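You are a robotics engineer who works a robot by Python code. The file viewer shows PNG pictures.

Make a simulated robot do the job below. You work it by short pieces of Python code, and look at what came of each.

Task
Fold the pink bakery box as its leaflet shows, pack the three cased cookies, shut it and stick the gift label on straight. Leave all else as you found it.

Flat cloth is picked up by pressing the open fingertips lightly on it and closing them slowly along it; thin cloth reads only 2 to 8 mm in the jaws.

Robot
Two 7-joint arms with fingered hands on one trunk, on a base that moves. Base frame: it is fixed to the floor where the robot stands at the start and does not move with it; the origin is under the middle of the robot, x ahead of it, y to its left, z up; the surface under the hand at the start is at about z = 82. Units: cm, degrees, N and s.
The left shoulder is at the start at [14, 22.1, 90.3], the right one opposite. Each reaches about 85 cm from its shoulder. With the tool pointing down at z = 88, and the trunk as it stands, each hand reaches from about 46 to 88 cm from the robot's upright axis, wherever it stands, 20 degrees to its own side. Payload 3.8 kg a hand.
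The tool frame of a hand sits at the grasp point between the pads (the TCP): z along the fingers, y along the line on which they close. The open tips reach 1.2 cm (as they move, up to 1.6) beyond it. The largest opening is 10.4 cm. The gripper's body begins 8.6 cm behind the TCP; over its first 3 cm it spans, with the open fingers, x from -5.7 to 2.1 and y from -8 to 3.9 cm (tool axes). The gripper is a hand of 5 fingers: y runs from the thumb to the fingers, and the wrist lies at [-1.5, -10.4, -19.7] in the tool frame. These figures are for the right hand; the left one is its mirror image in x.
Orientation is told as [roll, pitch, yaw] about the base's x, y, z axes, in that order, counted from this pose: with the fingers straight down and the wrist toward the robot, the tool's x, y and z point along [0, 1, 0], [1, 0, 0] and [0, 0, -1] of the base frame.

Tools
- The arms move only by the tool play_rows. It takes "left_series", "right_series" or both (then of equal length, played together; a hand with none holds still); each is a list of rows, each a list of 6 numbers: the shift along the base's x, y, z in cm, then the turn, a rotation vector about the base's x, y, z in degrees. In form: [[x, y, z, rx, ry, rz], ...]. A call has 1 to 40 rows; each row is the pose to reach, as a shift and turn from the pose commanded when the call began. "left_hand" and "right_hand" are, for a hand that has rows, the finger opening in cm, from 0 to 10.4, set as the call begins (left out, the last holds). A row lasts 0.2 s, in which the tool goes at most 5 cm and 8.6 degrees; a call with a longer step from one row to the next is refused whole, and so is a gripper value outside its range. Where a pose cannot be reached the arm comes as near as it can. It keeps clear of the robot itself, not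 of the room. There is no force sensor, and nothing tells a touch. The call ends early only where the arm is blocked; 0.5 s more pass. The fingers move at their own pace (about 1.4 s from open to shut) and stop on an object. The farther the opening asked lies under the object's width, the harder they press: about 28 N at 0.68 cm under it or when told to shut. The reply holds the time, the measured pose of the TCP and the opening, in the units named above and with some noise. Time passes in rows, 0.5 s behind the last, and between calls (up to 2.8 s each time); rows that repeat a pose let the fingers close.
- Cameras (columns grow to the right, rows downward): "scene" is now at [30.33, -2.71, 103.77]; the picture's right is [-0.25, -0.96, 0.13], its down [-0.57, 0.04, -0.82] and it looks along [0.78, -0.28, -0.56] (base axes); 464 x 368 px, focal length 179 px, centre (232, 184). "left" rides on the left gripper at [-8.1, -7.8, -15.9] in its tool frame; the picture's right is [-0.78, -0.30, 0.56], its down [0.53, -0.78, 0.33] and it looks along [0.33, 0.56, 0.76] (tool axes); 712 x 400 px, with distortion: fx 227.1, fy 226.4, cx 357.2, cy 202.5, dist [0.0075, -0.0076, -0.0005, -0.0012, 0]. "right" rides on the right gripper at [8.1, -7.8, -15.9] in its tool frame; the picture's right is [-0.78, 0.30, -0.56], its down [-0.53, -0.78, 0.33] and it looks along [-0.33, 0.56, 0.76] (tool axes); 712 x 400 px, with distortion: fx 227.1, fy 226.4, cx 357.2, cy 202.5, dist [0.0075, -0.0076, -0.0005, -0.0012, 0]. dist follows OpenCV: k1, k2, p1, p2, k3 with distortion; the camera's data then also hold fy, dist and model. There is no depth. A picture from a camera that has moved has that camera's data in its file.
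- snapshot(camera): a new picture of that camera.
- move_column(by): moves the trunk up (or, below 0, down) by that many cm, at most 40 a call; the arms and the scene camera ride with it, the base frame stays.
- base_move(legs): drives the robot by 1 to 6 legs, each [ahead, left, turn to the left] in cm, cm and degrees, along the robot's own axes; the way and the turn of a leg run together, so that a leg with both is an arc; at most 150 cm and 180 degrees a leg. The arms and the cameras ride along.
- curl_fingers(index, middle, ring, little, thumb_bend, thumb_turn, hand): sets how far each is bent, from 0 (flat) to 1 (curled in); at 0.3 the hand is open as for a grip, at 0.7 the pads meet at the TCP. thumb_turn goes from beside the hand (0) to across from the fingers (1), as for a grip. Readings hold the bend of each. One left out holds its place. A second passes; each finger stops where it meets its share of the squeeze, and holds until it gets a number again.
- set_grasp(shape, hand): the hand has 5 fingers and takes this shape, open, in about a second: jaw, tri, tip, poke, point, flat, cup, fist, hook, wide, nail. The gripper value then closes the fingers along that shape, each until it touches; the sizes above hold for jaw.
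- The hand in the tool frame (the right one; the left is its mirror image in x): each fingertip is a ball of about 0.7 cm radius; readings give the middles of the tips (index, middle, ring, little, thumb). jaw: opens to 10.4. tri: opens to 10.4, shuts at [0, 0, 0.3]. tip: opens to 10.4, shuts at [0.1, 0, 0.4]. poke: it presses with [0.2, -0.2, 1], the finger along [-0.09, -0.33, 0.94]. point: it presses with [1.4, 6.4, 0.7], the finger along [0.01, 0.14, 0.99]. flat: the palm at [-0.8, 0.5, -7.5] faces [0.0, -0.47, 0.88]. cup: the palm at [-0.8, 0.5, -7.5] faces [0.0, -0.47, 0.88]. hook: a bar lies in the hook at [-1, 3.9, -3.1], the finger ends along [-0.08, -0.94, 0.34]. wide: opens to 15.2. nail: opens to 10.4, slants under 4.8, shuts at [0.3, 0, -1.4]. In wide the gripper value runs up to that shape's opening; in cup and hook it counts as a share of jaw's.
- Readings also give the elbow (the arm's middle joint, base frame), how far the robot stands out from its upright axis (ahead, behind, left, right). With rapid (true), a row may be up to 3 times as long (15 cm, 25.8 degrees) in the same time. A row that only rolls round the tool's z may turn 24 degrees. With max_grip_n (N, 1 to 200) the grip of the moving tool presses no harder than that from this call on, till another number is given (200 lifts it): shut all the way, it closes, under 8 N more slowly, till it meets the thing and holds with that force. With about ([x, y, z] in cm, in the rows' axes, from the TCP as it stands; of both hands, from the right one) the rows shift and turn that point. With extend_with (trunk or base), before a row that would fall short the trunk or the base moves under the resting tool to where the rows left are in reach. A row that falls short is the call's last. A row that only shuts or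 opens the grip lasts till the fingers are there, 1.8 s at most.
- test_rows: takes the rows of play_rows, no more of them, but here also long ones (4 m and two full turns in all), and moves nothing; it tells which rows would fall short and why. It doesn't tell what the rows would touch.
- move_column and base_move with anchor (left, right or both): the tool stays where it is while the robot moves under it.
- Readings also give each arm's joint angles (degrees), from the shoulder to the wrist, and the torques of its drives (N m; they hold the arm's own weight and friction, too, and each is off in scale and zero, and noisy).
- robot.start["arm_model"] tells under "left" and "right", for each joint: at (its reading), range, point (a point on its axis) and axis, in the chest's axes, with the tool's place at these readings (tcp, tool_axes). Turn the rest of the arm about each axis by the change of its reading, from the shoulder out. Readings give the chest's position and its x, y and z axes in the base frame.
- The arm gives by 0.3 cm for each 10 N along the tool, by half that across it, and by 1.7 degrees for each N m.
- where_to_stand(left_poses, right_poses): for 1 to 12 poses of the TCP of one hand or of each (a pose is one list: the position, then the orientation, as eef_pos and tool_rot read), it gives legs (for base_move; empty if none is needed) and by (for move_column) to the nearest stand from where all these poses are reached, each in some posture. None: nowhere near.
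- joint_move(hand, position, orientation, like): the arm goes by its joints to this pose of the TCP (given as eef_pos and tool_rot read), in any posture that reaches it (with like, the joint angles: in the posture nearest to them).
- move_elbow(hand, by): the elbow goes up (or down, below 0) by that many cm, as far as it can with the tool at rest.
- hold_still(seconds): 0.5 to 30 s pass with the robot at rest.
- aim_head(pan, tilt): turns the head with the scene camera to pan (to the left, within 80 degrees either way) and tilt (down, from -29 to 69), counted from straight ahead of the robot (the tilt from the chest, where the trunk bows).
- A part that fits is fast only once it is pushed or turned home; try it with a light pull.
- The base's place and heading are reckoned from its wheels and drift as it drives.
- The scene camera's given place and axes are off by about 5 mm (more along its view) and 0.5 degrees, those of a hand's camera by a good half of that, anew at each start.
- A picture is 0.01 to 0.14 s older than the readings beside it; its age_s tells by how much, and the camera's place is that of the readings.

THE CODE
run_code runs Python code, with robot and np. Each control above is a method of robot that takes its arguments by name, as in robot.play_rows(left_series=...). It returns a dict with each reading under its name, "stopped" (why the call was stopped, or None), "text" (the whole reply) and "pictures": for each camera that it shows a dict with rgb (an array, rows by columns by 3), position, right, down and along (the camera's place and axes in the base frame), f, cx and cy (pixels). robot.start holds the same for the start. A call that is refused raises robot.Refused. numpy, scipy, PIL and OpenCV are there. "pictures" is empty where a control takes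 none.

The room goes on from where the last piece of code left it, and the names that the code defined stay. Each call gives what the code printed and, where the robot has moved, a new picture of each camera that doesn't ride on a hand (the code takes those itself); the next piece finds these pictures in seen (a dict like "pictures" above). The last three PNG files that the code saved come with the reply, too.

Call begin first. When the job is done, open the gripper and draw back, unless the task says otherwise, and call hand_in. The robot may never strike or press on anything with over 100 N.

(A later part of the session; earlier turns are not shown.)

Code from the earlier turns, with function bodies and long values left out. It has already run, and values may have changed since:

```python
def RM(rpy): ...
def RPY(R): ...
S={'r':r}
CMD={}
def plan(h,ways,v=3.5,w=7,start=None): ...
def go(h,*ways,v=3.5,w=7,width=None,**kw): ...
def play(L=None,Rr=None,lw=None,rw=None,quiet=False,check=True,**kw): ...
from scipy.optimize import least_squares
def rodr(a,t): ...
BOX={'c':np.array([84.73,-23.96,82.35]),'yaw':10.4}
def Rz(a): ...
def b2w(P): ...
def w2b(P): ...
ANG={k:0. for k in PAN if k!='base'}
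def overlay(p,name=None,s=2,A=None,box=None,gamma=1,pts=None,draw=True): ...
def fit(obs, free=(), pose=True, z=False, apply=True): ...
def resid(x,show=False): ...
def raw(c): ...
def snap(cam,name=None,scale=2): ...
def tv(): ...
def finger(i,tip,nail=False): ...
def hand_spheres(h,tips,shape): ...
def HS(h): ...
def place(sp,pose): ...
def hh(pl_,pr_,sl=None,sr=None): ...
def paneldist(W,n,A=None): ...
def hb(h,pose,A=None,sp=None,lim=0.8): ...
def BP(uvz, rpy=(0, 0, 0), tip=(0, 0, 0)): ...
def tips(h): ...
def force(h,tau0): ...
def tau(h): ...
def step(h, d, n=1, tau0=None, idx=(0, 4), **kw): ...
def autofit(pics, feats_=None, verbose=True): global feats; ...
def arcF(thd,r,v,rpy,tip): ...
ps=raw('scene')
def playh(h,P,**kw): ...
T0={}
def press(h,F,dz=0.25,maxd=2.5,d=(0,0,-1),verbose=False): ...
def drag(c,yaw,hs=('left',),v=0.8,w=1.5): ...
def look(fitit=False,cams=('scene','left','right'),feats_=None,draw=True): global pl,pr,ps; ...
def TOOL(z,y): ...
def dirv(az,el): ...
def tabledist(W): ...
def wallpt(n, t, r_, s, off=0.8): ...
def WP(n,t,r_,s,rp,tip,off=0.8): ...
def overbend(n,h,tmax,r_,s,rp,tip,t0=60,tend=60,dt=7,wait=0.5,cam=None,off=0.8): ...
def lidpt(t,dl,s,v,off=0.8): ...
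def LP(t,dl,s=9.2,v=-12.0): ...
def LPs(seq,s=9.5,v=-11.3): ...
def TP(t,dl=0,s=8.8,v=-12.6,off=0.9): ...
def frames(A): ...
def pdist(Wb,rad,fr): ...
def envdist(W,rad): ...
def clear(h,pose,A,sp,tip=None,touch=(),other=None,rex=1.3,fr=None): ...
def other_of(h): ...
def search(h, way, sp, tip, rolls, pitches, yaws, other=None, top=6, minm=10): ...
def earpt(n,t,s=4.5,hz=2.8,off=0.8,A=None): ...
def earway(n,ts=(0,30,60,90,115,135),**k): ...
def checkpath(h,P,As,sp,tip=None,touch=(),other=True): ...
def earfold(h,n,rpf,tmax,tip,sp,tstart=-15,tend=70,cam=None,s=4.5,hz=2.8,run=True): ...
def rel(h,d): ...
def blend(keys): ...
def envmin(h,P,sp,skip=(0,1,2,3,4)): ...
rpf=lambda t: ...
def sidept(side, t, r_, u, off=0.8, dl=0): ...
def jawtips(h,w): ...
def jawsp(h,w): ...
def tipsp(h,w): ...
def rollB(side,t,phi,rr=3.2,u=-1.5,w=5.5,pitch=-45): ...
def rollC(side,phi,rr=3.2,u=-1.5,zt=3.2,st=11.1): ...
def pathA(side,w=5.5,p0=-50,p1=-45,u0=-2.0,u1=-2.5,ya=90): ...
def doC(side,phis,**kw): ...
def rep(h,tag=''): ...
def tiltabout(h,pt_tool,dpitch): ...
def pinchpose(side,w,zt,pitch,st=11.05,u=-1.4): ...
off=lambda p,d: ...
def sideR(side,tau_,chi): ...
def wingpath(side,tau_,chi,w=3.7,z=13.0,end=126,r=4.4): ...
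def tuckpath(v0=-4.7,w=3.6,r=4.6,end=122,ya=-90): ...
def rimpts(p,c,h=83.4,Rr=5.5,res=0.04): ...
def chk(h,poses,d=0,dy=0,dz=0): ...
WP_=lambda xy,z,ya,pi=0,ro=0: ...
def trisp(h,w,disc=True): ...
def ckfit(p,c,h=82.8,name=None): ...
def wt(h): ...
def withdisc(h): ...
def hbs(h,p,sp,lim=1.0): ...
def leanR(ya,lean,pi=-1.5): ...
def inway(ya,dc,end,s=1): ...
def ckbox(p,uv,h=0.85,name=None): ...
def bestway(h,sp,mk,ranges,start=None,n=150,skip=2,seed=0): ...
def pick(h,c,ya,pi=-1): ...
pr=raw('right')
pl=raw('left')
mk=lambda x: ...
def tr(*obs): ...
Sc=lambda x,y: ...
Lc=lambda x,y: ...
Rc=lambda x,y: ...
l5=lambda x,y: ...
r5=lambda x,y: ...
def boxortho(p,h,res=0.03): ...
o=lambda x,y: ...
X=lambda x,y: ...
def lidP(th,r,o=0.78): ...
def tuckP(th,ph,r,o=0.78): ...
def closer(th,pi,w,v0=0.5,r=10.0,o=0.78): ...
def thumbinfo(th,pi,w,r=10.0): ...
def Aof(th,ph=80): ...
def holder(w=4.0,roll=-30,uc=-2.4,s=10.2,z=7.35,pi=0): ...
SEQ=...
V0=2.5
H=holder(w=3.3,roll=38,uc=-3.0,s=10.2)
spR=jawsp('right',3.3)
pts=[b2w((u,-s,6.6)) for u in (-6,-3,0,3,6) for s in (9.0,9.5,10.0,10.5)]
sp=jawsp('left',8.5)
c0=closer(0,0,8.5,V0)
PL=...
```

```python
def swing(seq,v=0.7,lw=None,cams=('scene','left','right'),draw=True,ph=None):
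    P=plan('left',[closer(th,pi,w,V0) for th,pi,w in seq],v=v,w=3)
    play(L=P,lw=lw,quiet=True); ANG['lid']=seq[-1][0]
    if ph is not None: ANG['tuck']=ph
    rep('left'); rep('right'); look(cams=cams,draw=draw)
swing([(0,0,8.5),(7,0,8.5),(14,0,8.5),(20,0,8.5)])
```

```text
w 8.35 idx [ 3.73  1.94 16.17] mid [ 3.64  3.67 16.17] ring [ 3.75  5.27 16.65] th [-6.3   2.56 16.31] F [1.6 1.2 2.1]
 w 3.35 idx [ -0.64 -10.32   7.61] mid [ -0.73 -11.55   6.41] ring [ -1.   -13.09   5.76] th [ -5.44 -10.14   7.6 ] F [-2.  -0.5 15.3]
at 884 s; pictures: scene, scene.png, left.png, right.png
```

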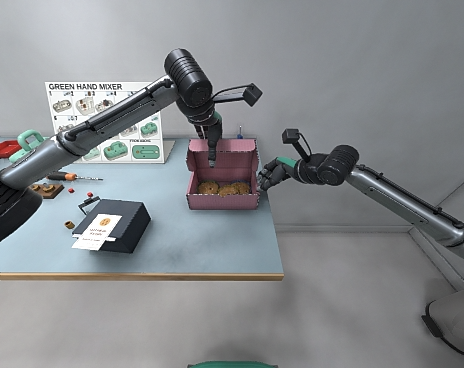

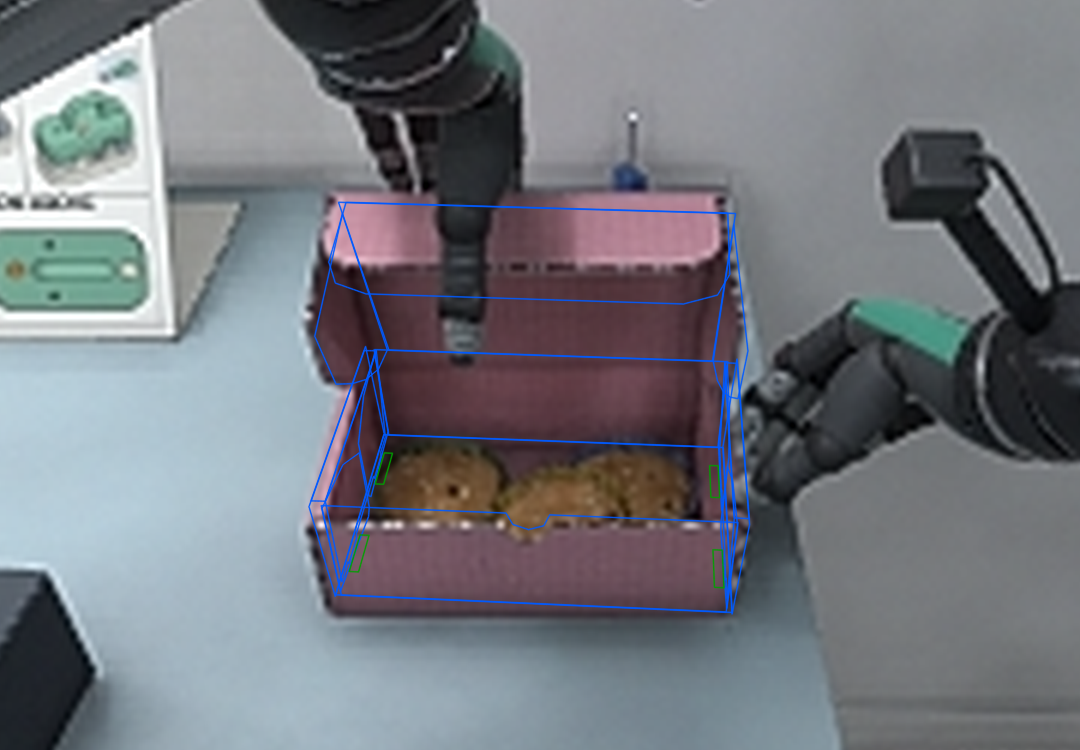

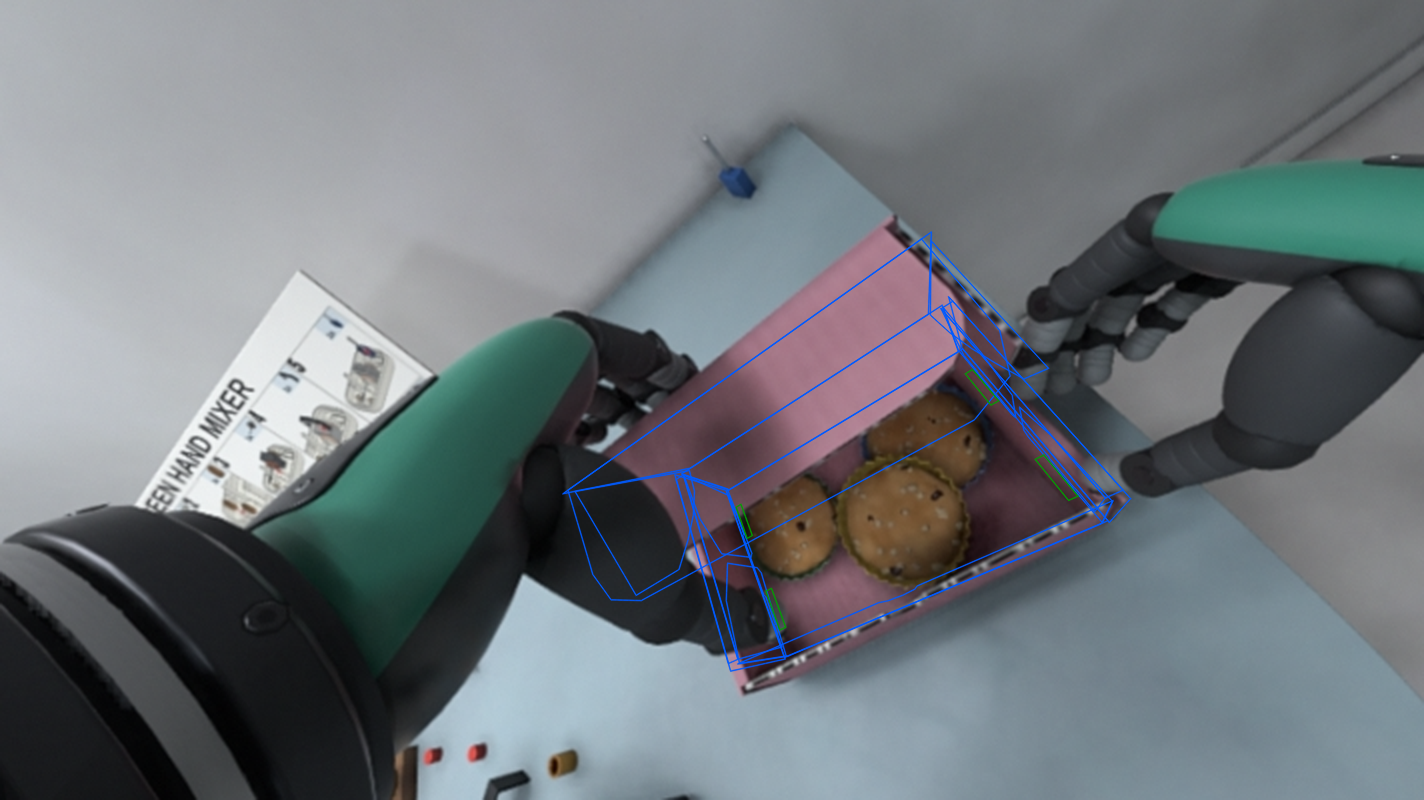

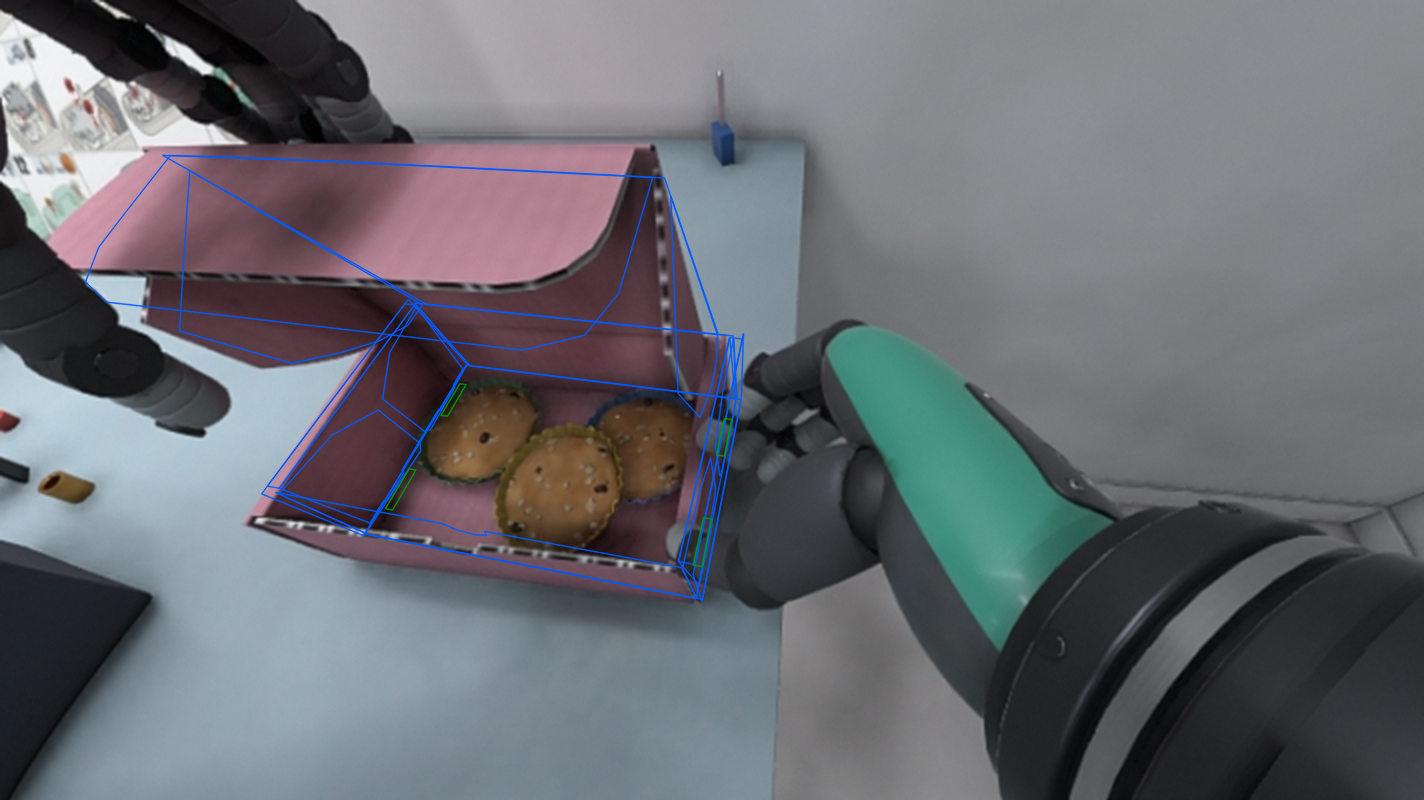

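```python
obs=[(pr,2,'sL',(-6.5,16.85),(247,521)),(pr,2,'F',(-12.85,1.05),(431,540)),(pr,2,'F',(-12.85,-1.05),(478,548)),(pr,2,'lid',(25.5,-9.15),(654,146)),(pr,2,'lid',(25.5,9.15),(143,148)),
(pr,2,'wL',(22.8,14.85),(144,320)),(pr,2,'wL',(18.5,14.85),(263,367)),(pr,2,'base',(-6.4,-10.3),(697,600)),
(pl,2,'sL',(-6.5,16.85),(742,694)),(pl,2,'lid',(25.5,-9.15),(893,216)),(pl,2,'sR',(-6.5,-16.85),(1127,502))]
fit(obs,free=('lid','wL'))
rep('left');rep('right')
overlay(pr,'r0',s=7,box=(310,140,410,310),draw=False,gamma=0.8)
overlay(pr,'right')
overlay(ps,'scene',s=6,box=S['sbox'])
```

```text
shift [-0.72  0.34 -0.    3.23] {'lid': np.float64(13.9), 'wL': np.float64(83.5)} res [0.19 0.06 0.13 0.12 0.18 0.13 0.05 0.22 0.26 0.08 0.17]
{'c': array([ 78.09, -30.61,  82.2 ]), 'yaw': np.float64(5.850489513821324)}
 w 8.35 idx [ 4.52  1.32 16.17] mid [ 4.53  3.05 16.17] ring [ 4.72  4.65 16.65] th [-5.46  2.5  16.31] F [1.6 1.1 2.1]
 w 3.35 idx [ -0.54 -10.68   7.61] mid [ -0.7  -11.9    6.41] ring [ -1.05 -13.42   5.76] th [ -5.32 -10.23   7.6 ] F [-2.  -0.4 15.3]
at 884 s; pictures: r0.png, right.png, scene.png
```

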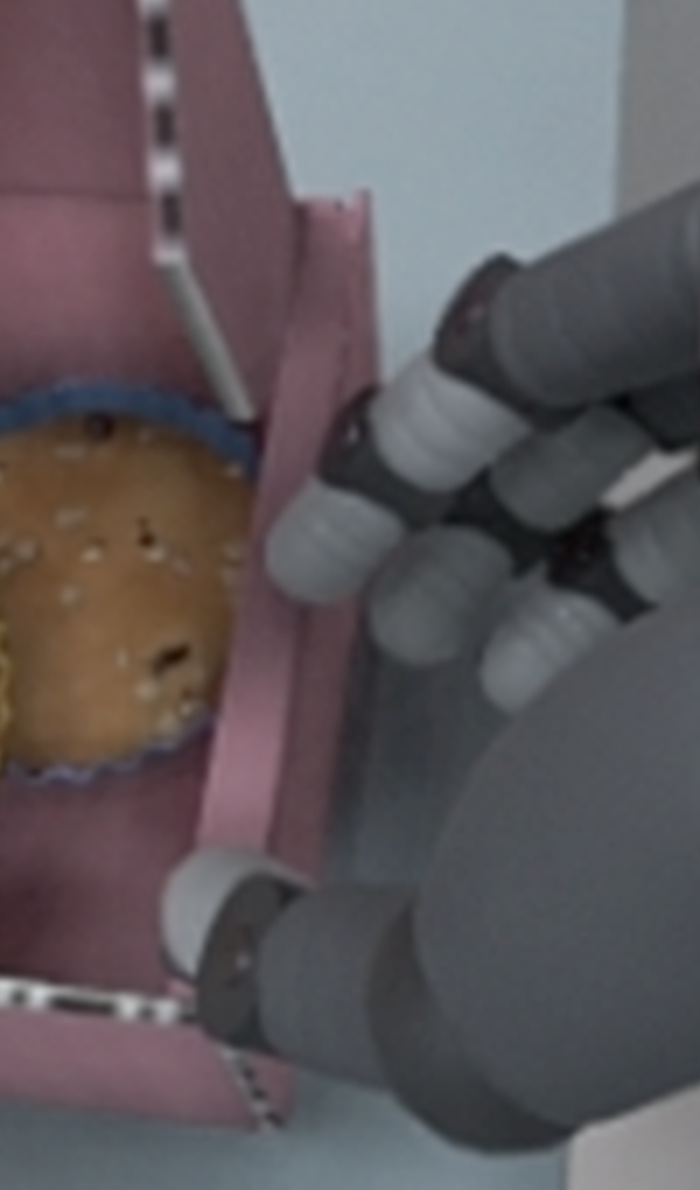

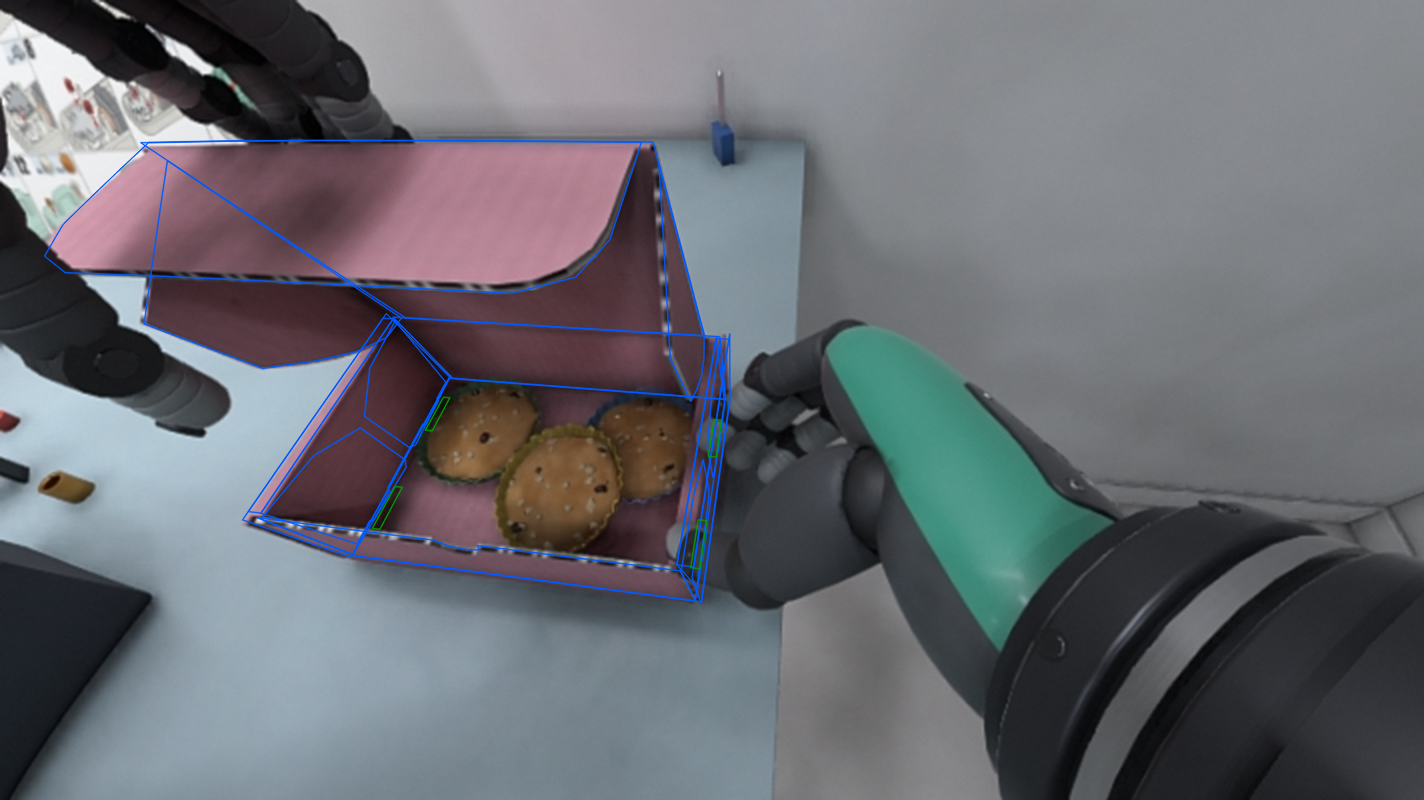

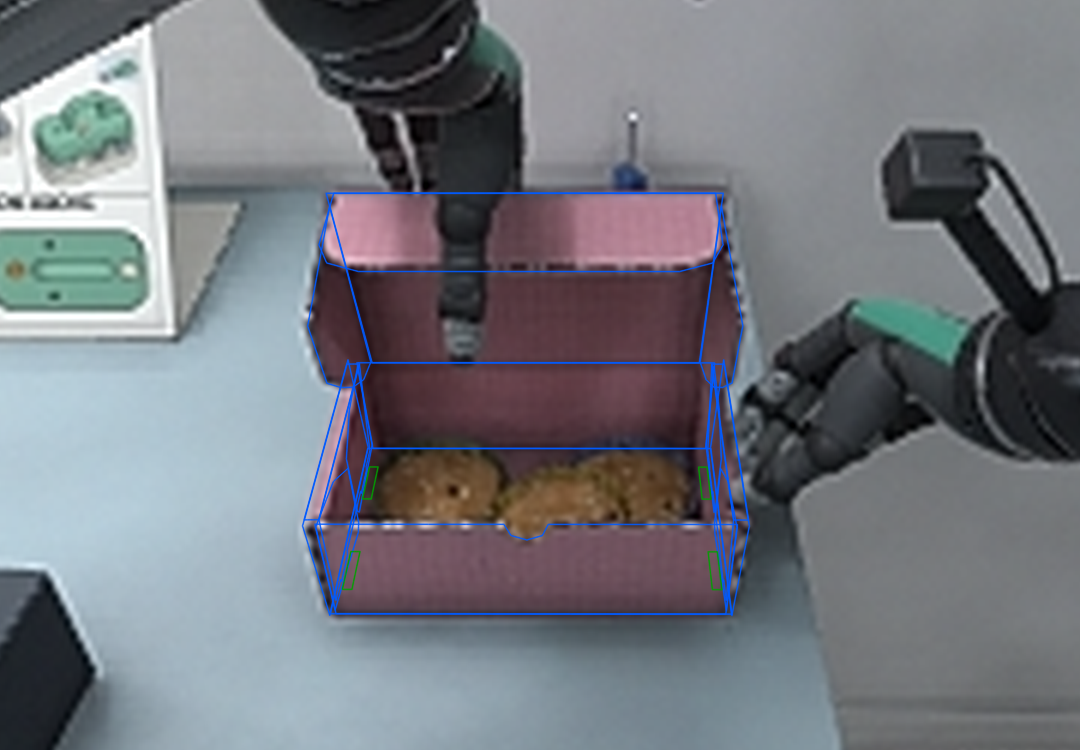

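```python
def holder(w=3.3,roll=38,uc=-2.9,s=10.05,z=7.5,dz=-0.55):
    T=jawtips('right',w)
    def res(x):
        Rm=RM((roll,x[0],x[1])); d=Rm@(T[0]-T[4]); return [d[1],d[2]-dz]
    x=least_squares(res,[0,0]).x
    return BP((uc,-s,z),(roll,x[0],x[1]),(T[0]+T[4])/2)
go('left',off(CMD['left'],(1.8,0,0.3)),v=0.6,quiet=True)
go('right',off(CMD['right'],(0,0,1.4)),v=0.5,quiet=True)
H=holder(); print(RPY(H[1]),np.round(w2b(H[0]+jawtips('right',3.3)@H[1].T),2).tolist())
go('right',off(H,(0,0,0.7)),v=0.5,w=2,quiet=True)
rep('right')
print([round(float(hh(closer(th,pi,w,V0),H,jawsp('left',w),spR)[0]),1) for th,pi,w,ph in SEQ])
look(cams=('left','right'))
overlay(pr,'r0',s=7,box=(310,140,410,310),draw=False,gamma=0.8)
```

```text
[38.   10.03 -0.53] [[-0.5, -10.05, 7.23], [-0.83, -11.34, 6.17], [-1.02, -12.86, 5.47], [-1.17, -14.91, 5.66], [-5.3, -10.05, 7.77]]
 w 3.35 idx [ -0.64 -10.24   7.91] mid [ -0.87 -11.46   6.71] ring [ -1.21 -13.     6.09] th [ -5.4  -10.19   8.36] F [ 0.5  0.8 -1.3]
[5.6, 5.2, 5.0, 4.9, 5.2, 6.1, 5.4, 5.6, 6.1, 6.8, 8.4, 10.2, 11.2, 11.2, 10.9, 9.6, 8.8]
at 888 s; pictures: scene, left.png, right.png, r0.png
```

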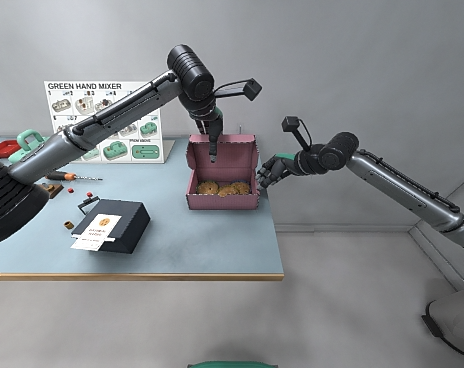

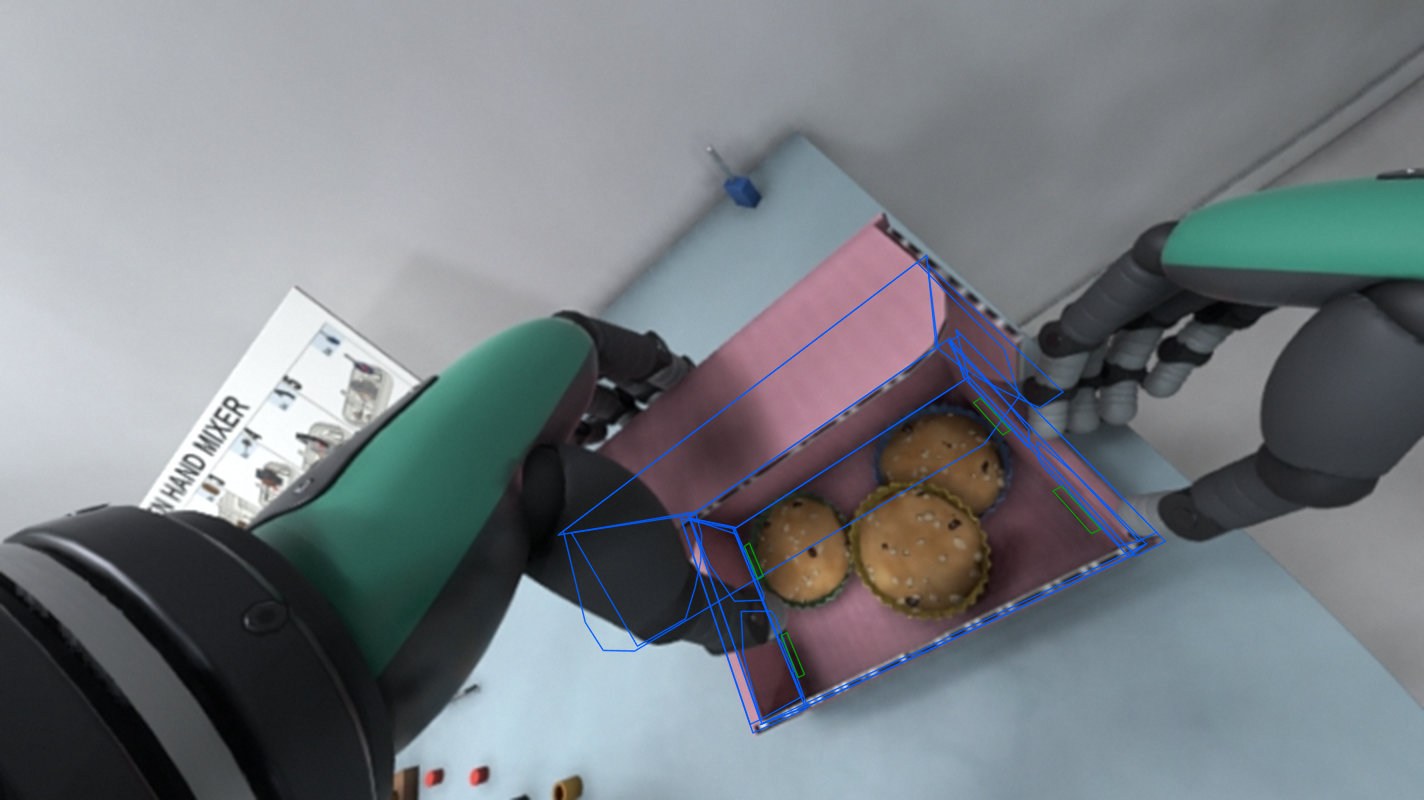

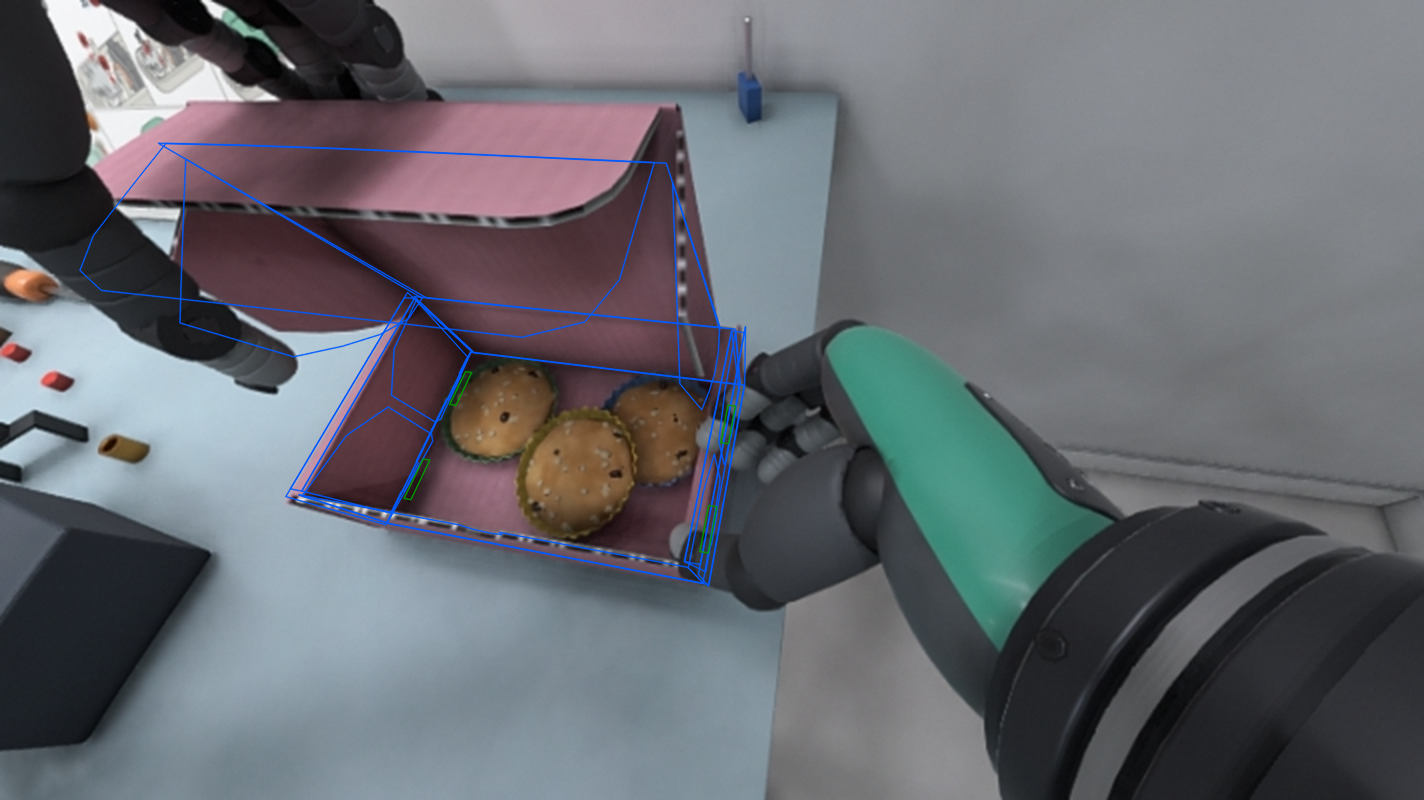

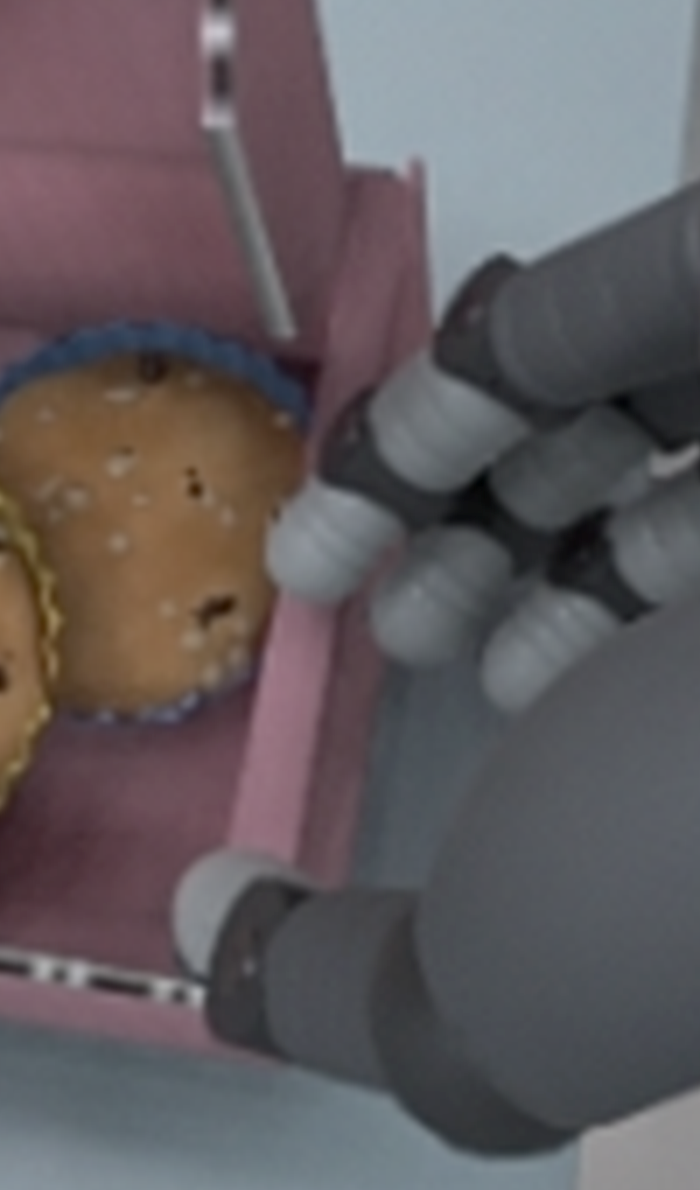

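```python
ANG['lid']=5
f0=np.array(S['r']['right_fingertips'])
press('right',17,dz=0.2,maxd=1.8,verbose=True)
rep('right'); print(np.round(np.array(S['r']['right_fingertips'])-f0,2))
look(cams=('left','right'))
overlay(pr,'r0',s=7,box=(310,140,410,310),draw=False,gamma=0.8)
overlay(pl,'l0',s=7,box=(480,160,620,290),draw=False,gamma=0.7)
```

```text
0.4 -0.2 [ -0.43 -10.2    7.45  -5.18 -10.15   7.9 ]
0.6 3.8 [ -0.41 -10.15   7.45  -5.17 -10.09   7.87]
0.8 5.7 [ -0.54 -10.16   7.61  -5.3  -10.1    8.01]
1.0 9.5 [ -0.54 -10.13   7.64  -5.31 -10.05   8.02]
1.2 10.8 [-0.49 -9.95  7.65 -5.25 -9.9   8.03]
1.4 13.7 [ -0.55 -10.23   7.6   -5.23 -10.16   7.92]
1.6 16.3 [ -0.62 -10.08   7.61  -5.24 -10.13   7.95]
1.8 20.7 [ -0.37  -9.94   7.43  -5.22 -10.04   7.81]
right pressed 1.8 F [ 1.75  0.45 20.71] tips [ -0.37  -9.94   7.43  -0.63 -11.29   6.31  -5.22 -10.04   7.81]
 w 3.32 idx [-0.37 -9.94  7.43] mid [ -0.63 -11.29   6.31] ring [ -0.95 -12.83   5.66] th [ -5.22 -10.04   7.81] F [ 1.7  0.5 20.7]
[[0.07 0.07 0.15]
 [0.   0.   0.  ]
 [0.   0.   0.  ]
 [0.   0.   0.  ]
 [0.   0.   0.  ]]
at 893 s; pictures: scene, right.png, r0.png, l0.png
```

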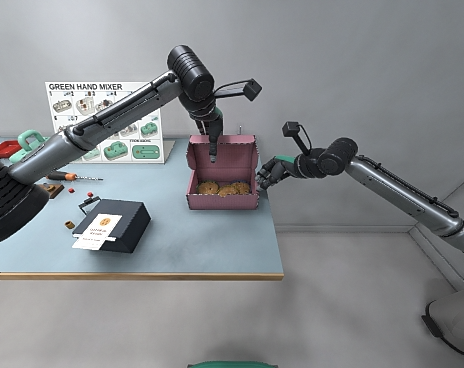

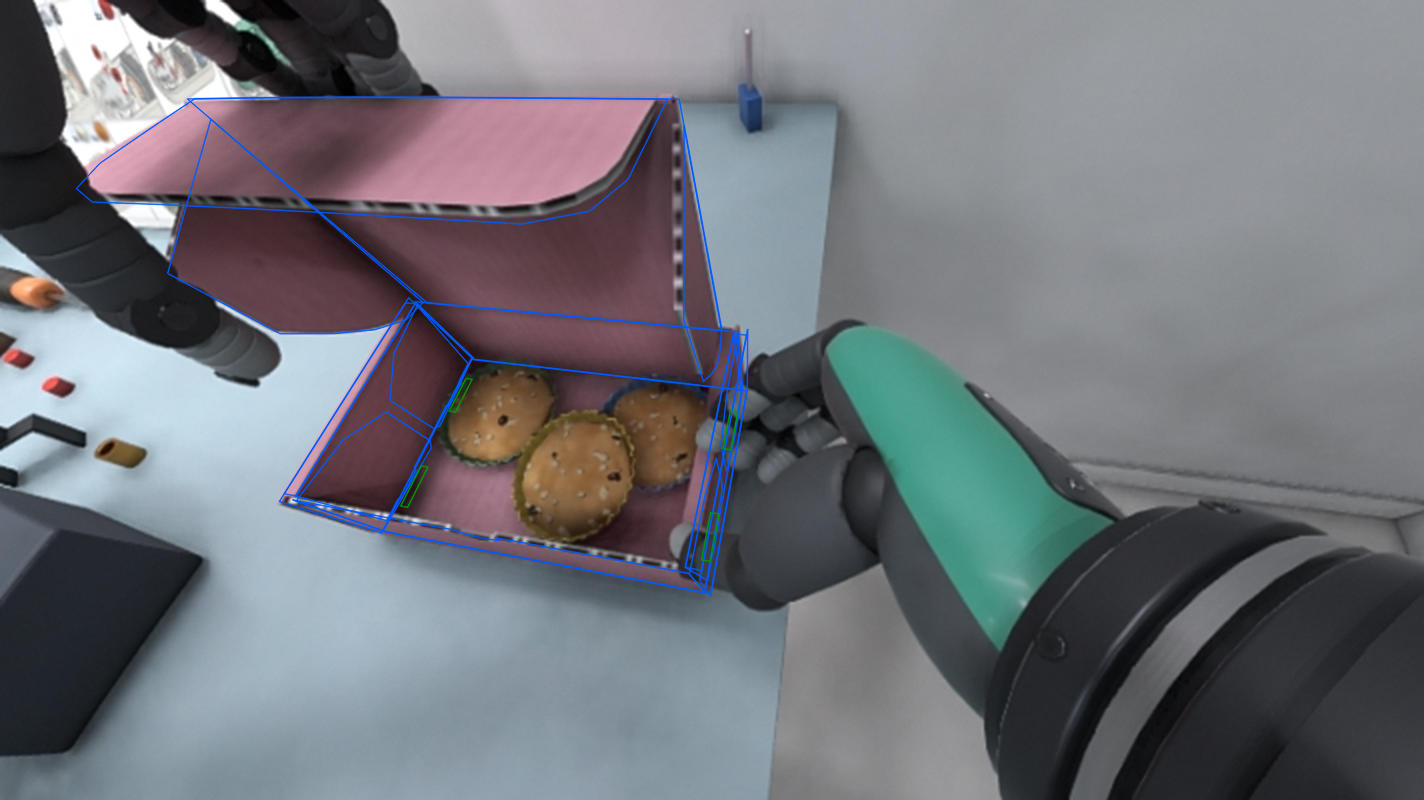

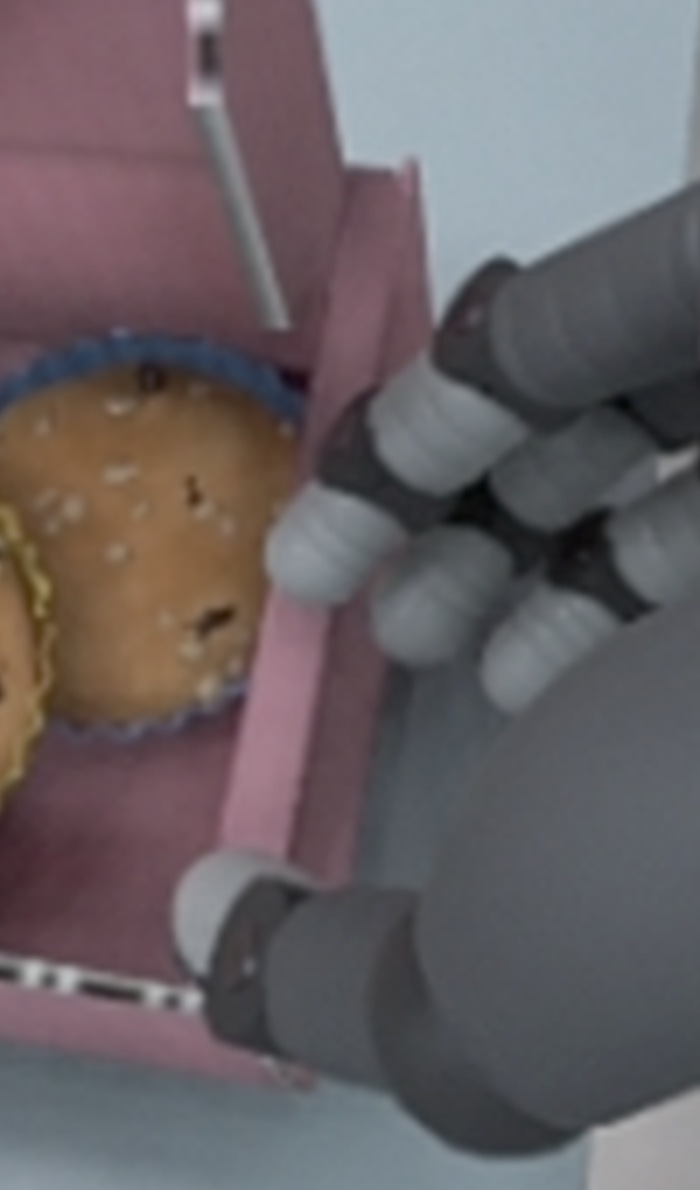

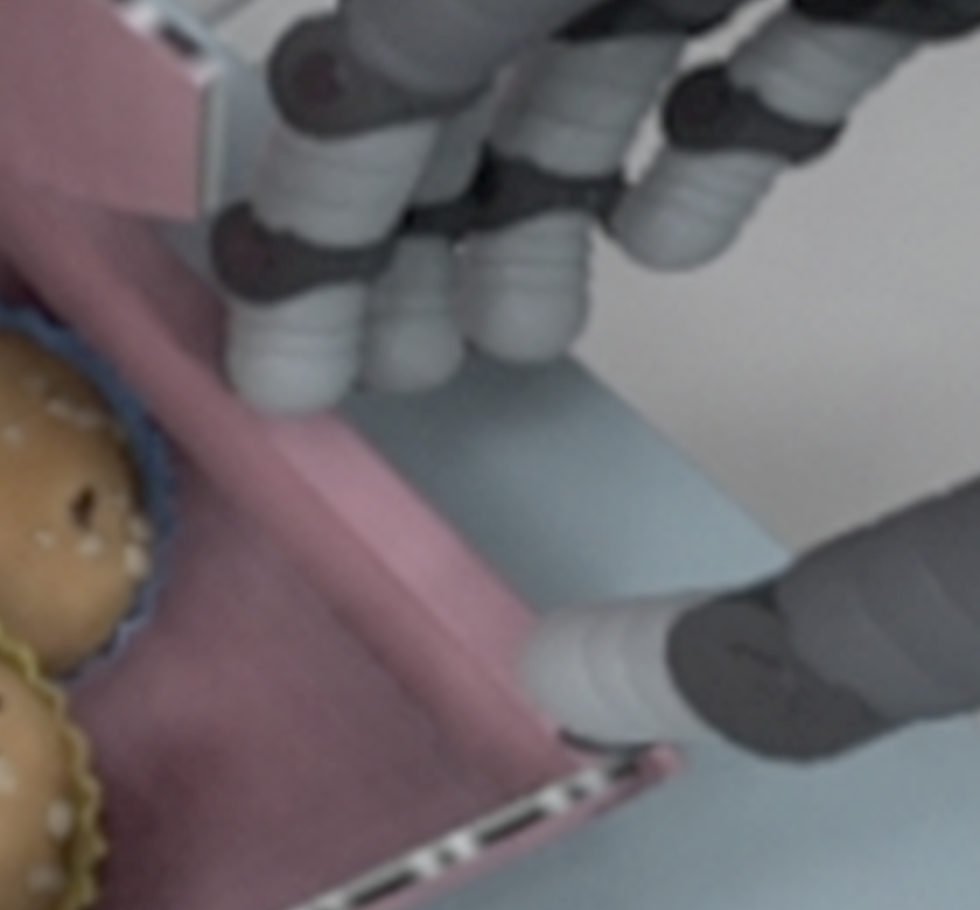

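```python
p,Rm=CMD['right']; Ti=p+Rm@jawtips('right',3.3)[0]
Q=rodr(Rz(BOX['yaw'])@np.array([0,1.,0]),np.radians(-2.6))
go('right',(Ti+Q@(p-Ti)+np.array([0,0,0.1]),Q@Rm),v=0.3,w=1,quiet=True)
rep('right'); print(np.round(np.array(S['r']['right_fingertips'])-f0,2))
V0=1.5
def swing(seq,v=0.6,lw=None,cams=('scene','left','right'),draw=True,ph=None):
    P=plan('left',[closer(th,pi,w,V0,r=r) for th,pi,w,r in seq],v=v,w=3)
    play(L=P,lw=lw,quiet=True); ANG['lid']=seq[-1][0]
    if ph is not None: ANG['tuck']=ph
    rep('left'); rep('right'); look(cams=cams,draw=draw)
swing([(-3,0,8.5,10),(-3,0,8.5,11.2),(5,0,8.5,11.2),(14,0,8.5,11.0),(24,0,8.5,10.8)])
```

```text
w 3.42 idx [-0.65 -9.92  7.45] mid [ -0.85 -11.27   6.32] ring [ -1.14 -12.81   5.66] th [ -5.5  -10.02   7.63] F [ 0.1  1.  18.4]
[[0.07 0.07 0.15]
 [0.   0.   0.  ]
 [0.   0.   0.  ]
 [0.   0.   0.  ]
 [0.   0.   0.  ]]
 w 8.35 idx [ 2.66  0.9  16.84] mid [ 2.64  2.61 16.83] ring [ 2.74  4.22 17.33] th [-7.31  1.49 16.93] F [ 1.2 -0.2  3.6]
 w 3.32 idx [-0.67 -9.96  7.48] mid [ -0.88 -11.31   6.35] ring [ -1.17 -12.85   5.69] th [ -5.52 -10.06   7.66] F [ 0.1  0.2 19.1]
at 897 s; pictures: scene, scene.png, left.png, right.png
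```

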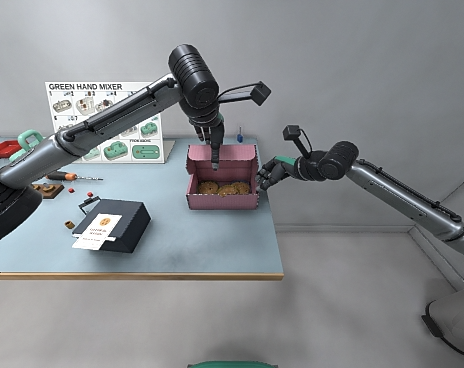

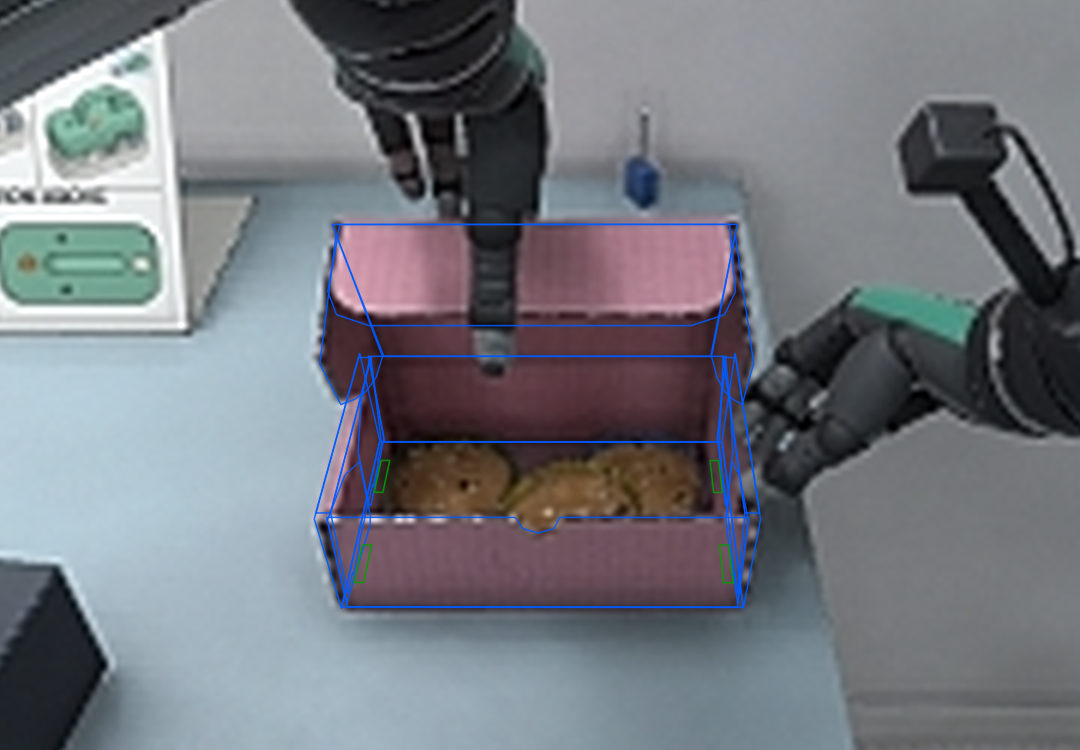

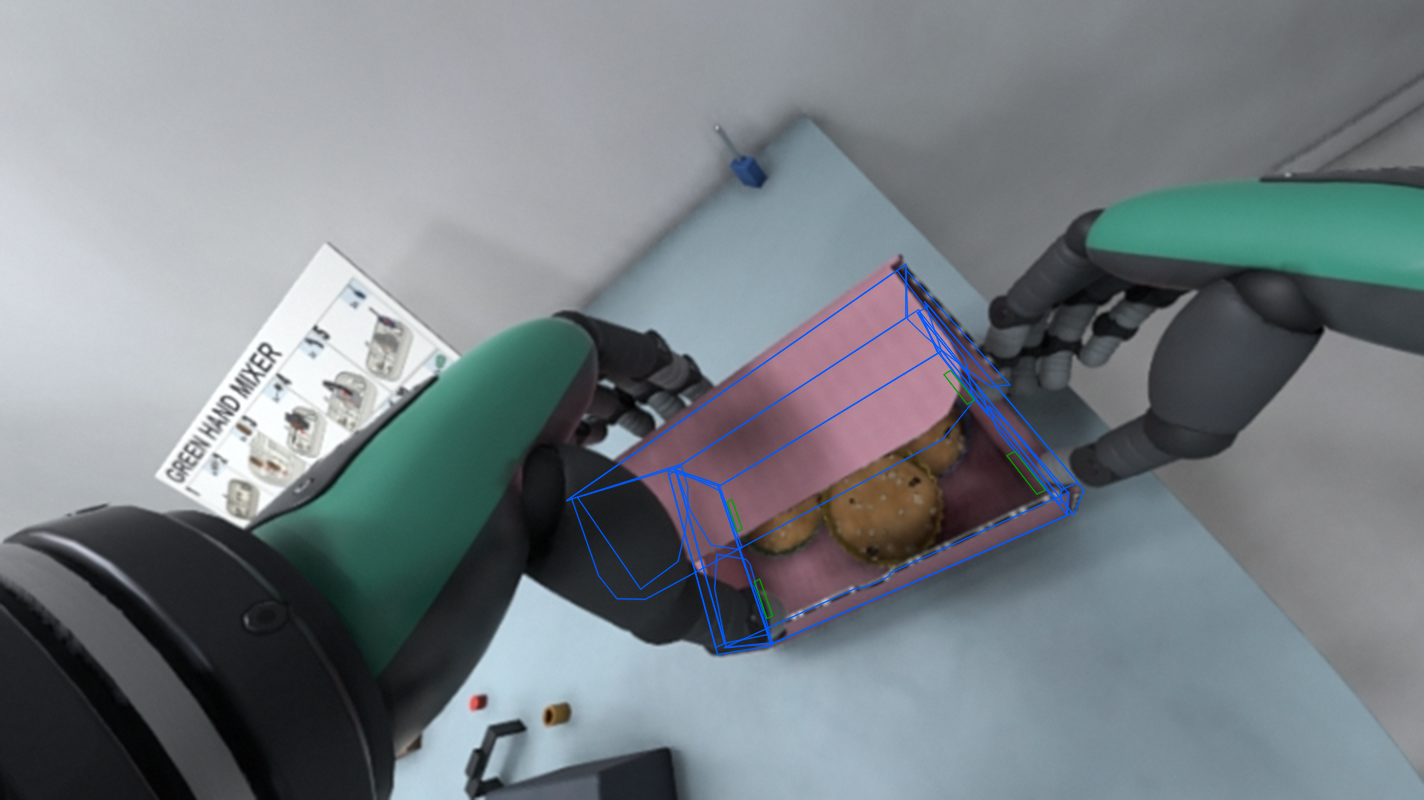

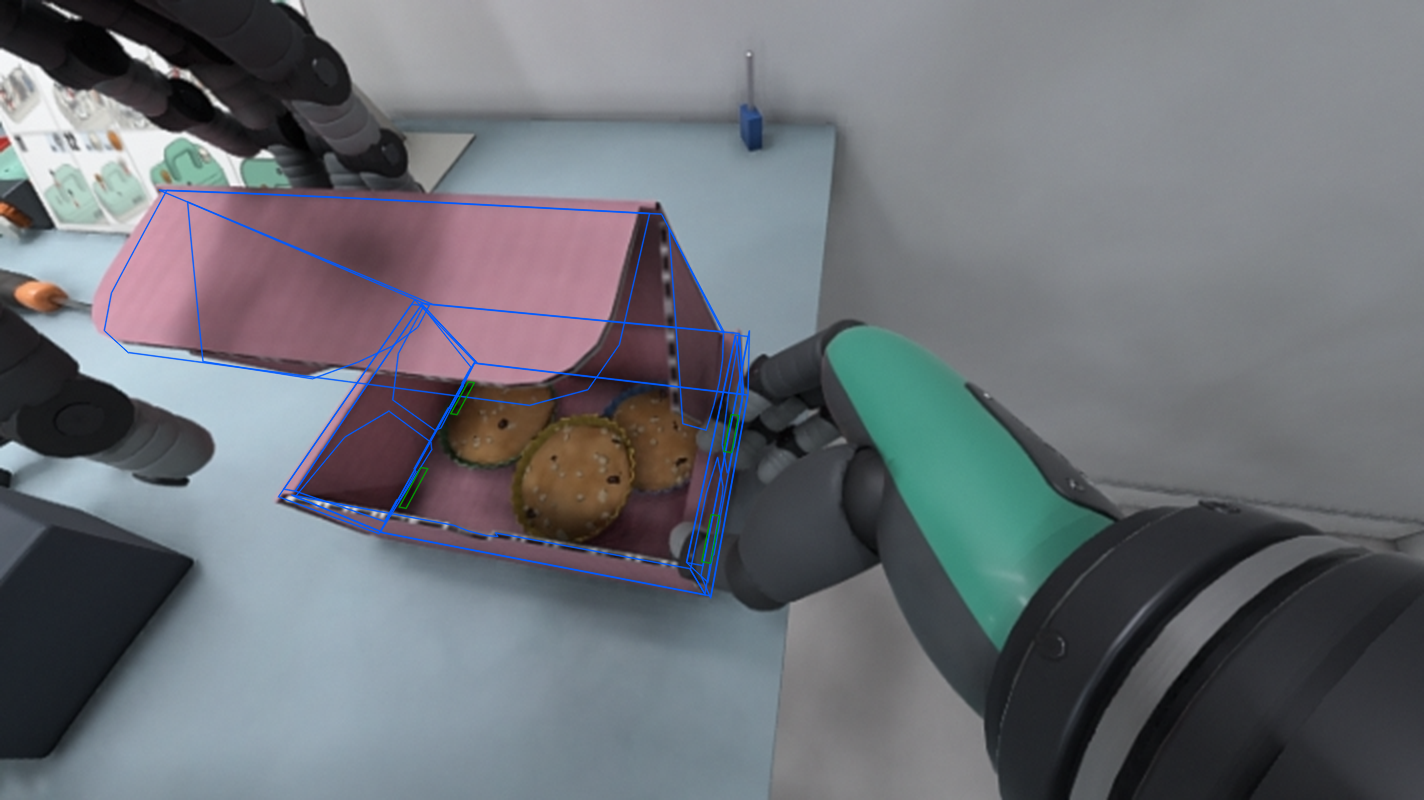

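```python
swing([(29,0,8.5,10.7),(34,0,8.5,10.6)],v=0.45,draw=False)
overlay(pr,'r0',s=7,box=(310,140,410,310),draw=False,gamma=0.7)
```

```text
w 8.14 idx [ 1.06  1.07 16.06] mid [ 1.1   2.77 16.06] ring [ 1.25  4.38 16.5 ] th [-8.79  1.63 16.05] F [3.1 0.7 6.5]
 w 3.43 idx [ -0.42 -10.     7.45] mid [ -0.69 -11.31   6.3 ] ring [ -0.97 -12.84   5.64] th [ -5.33 -10.06   7.61] F [-0.2  1.2 17.8]
at 899 s; pictures: scene, left.png, right.png, r0.png
```

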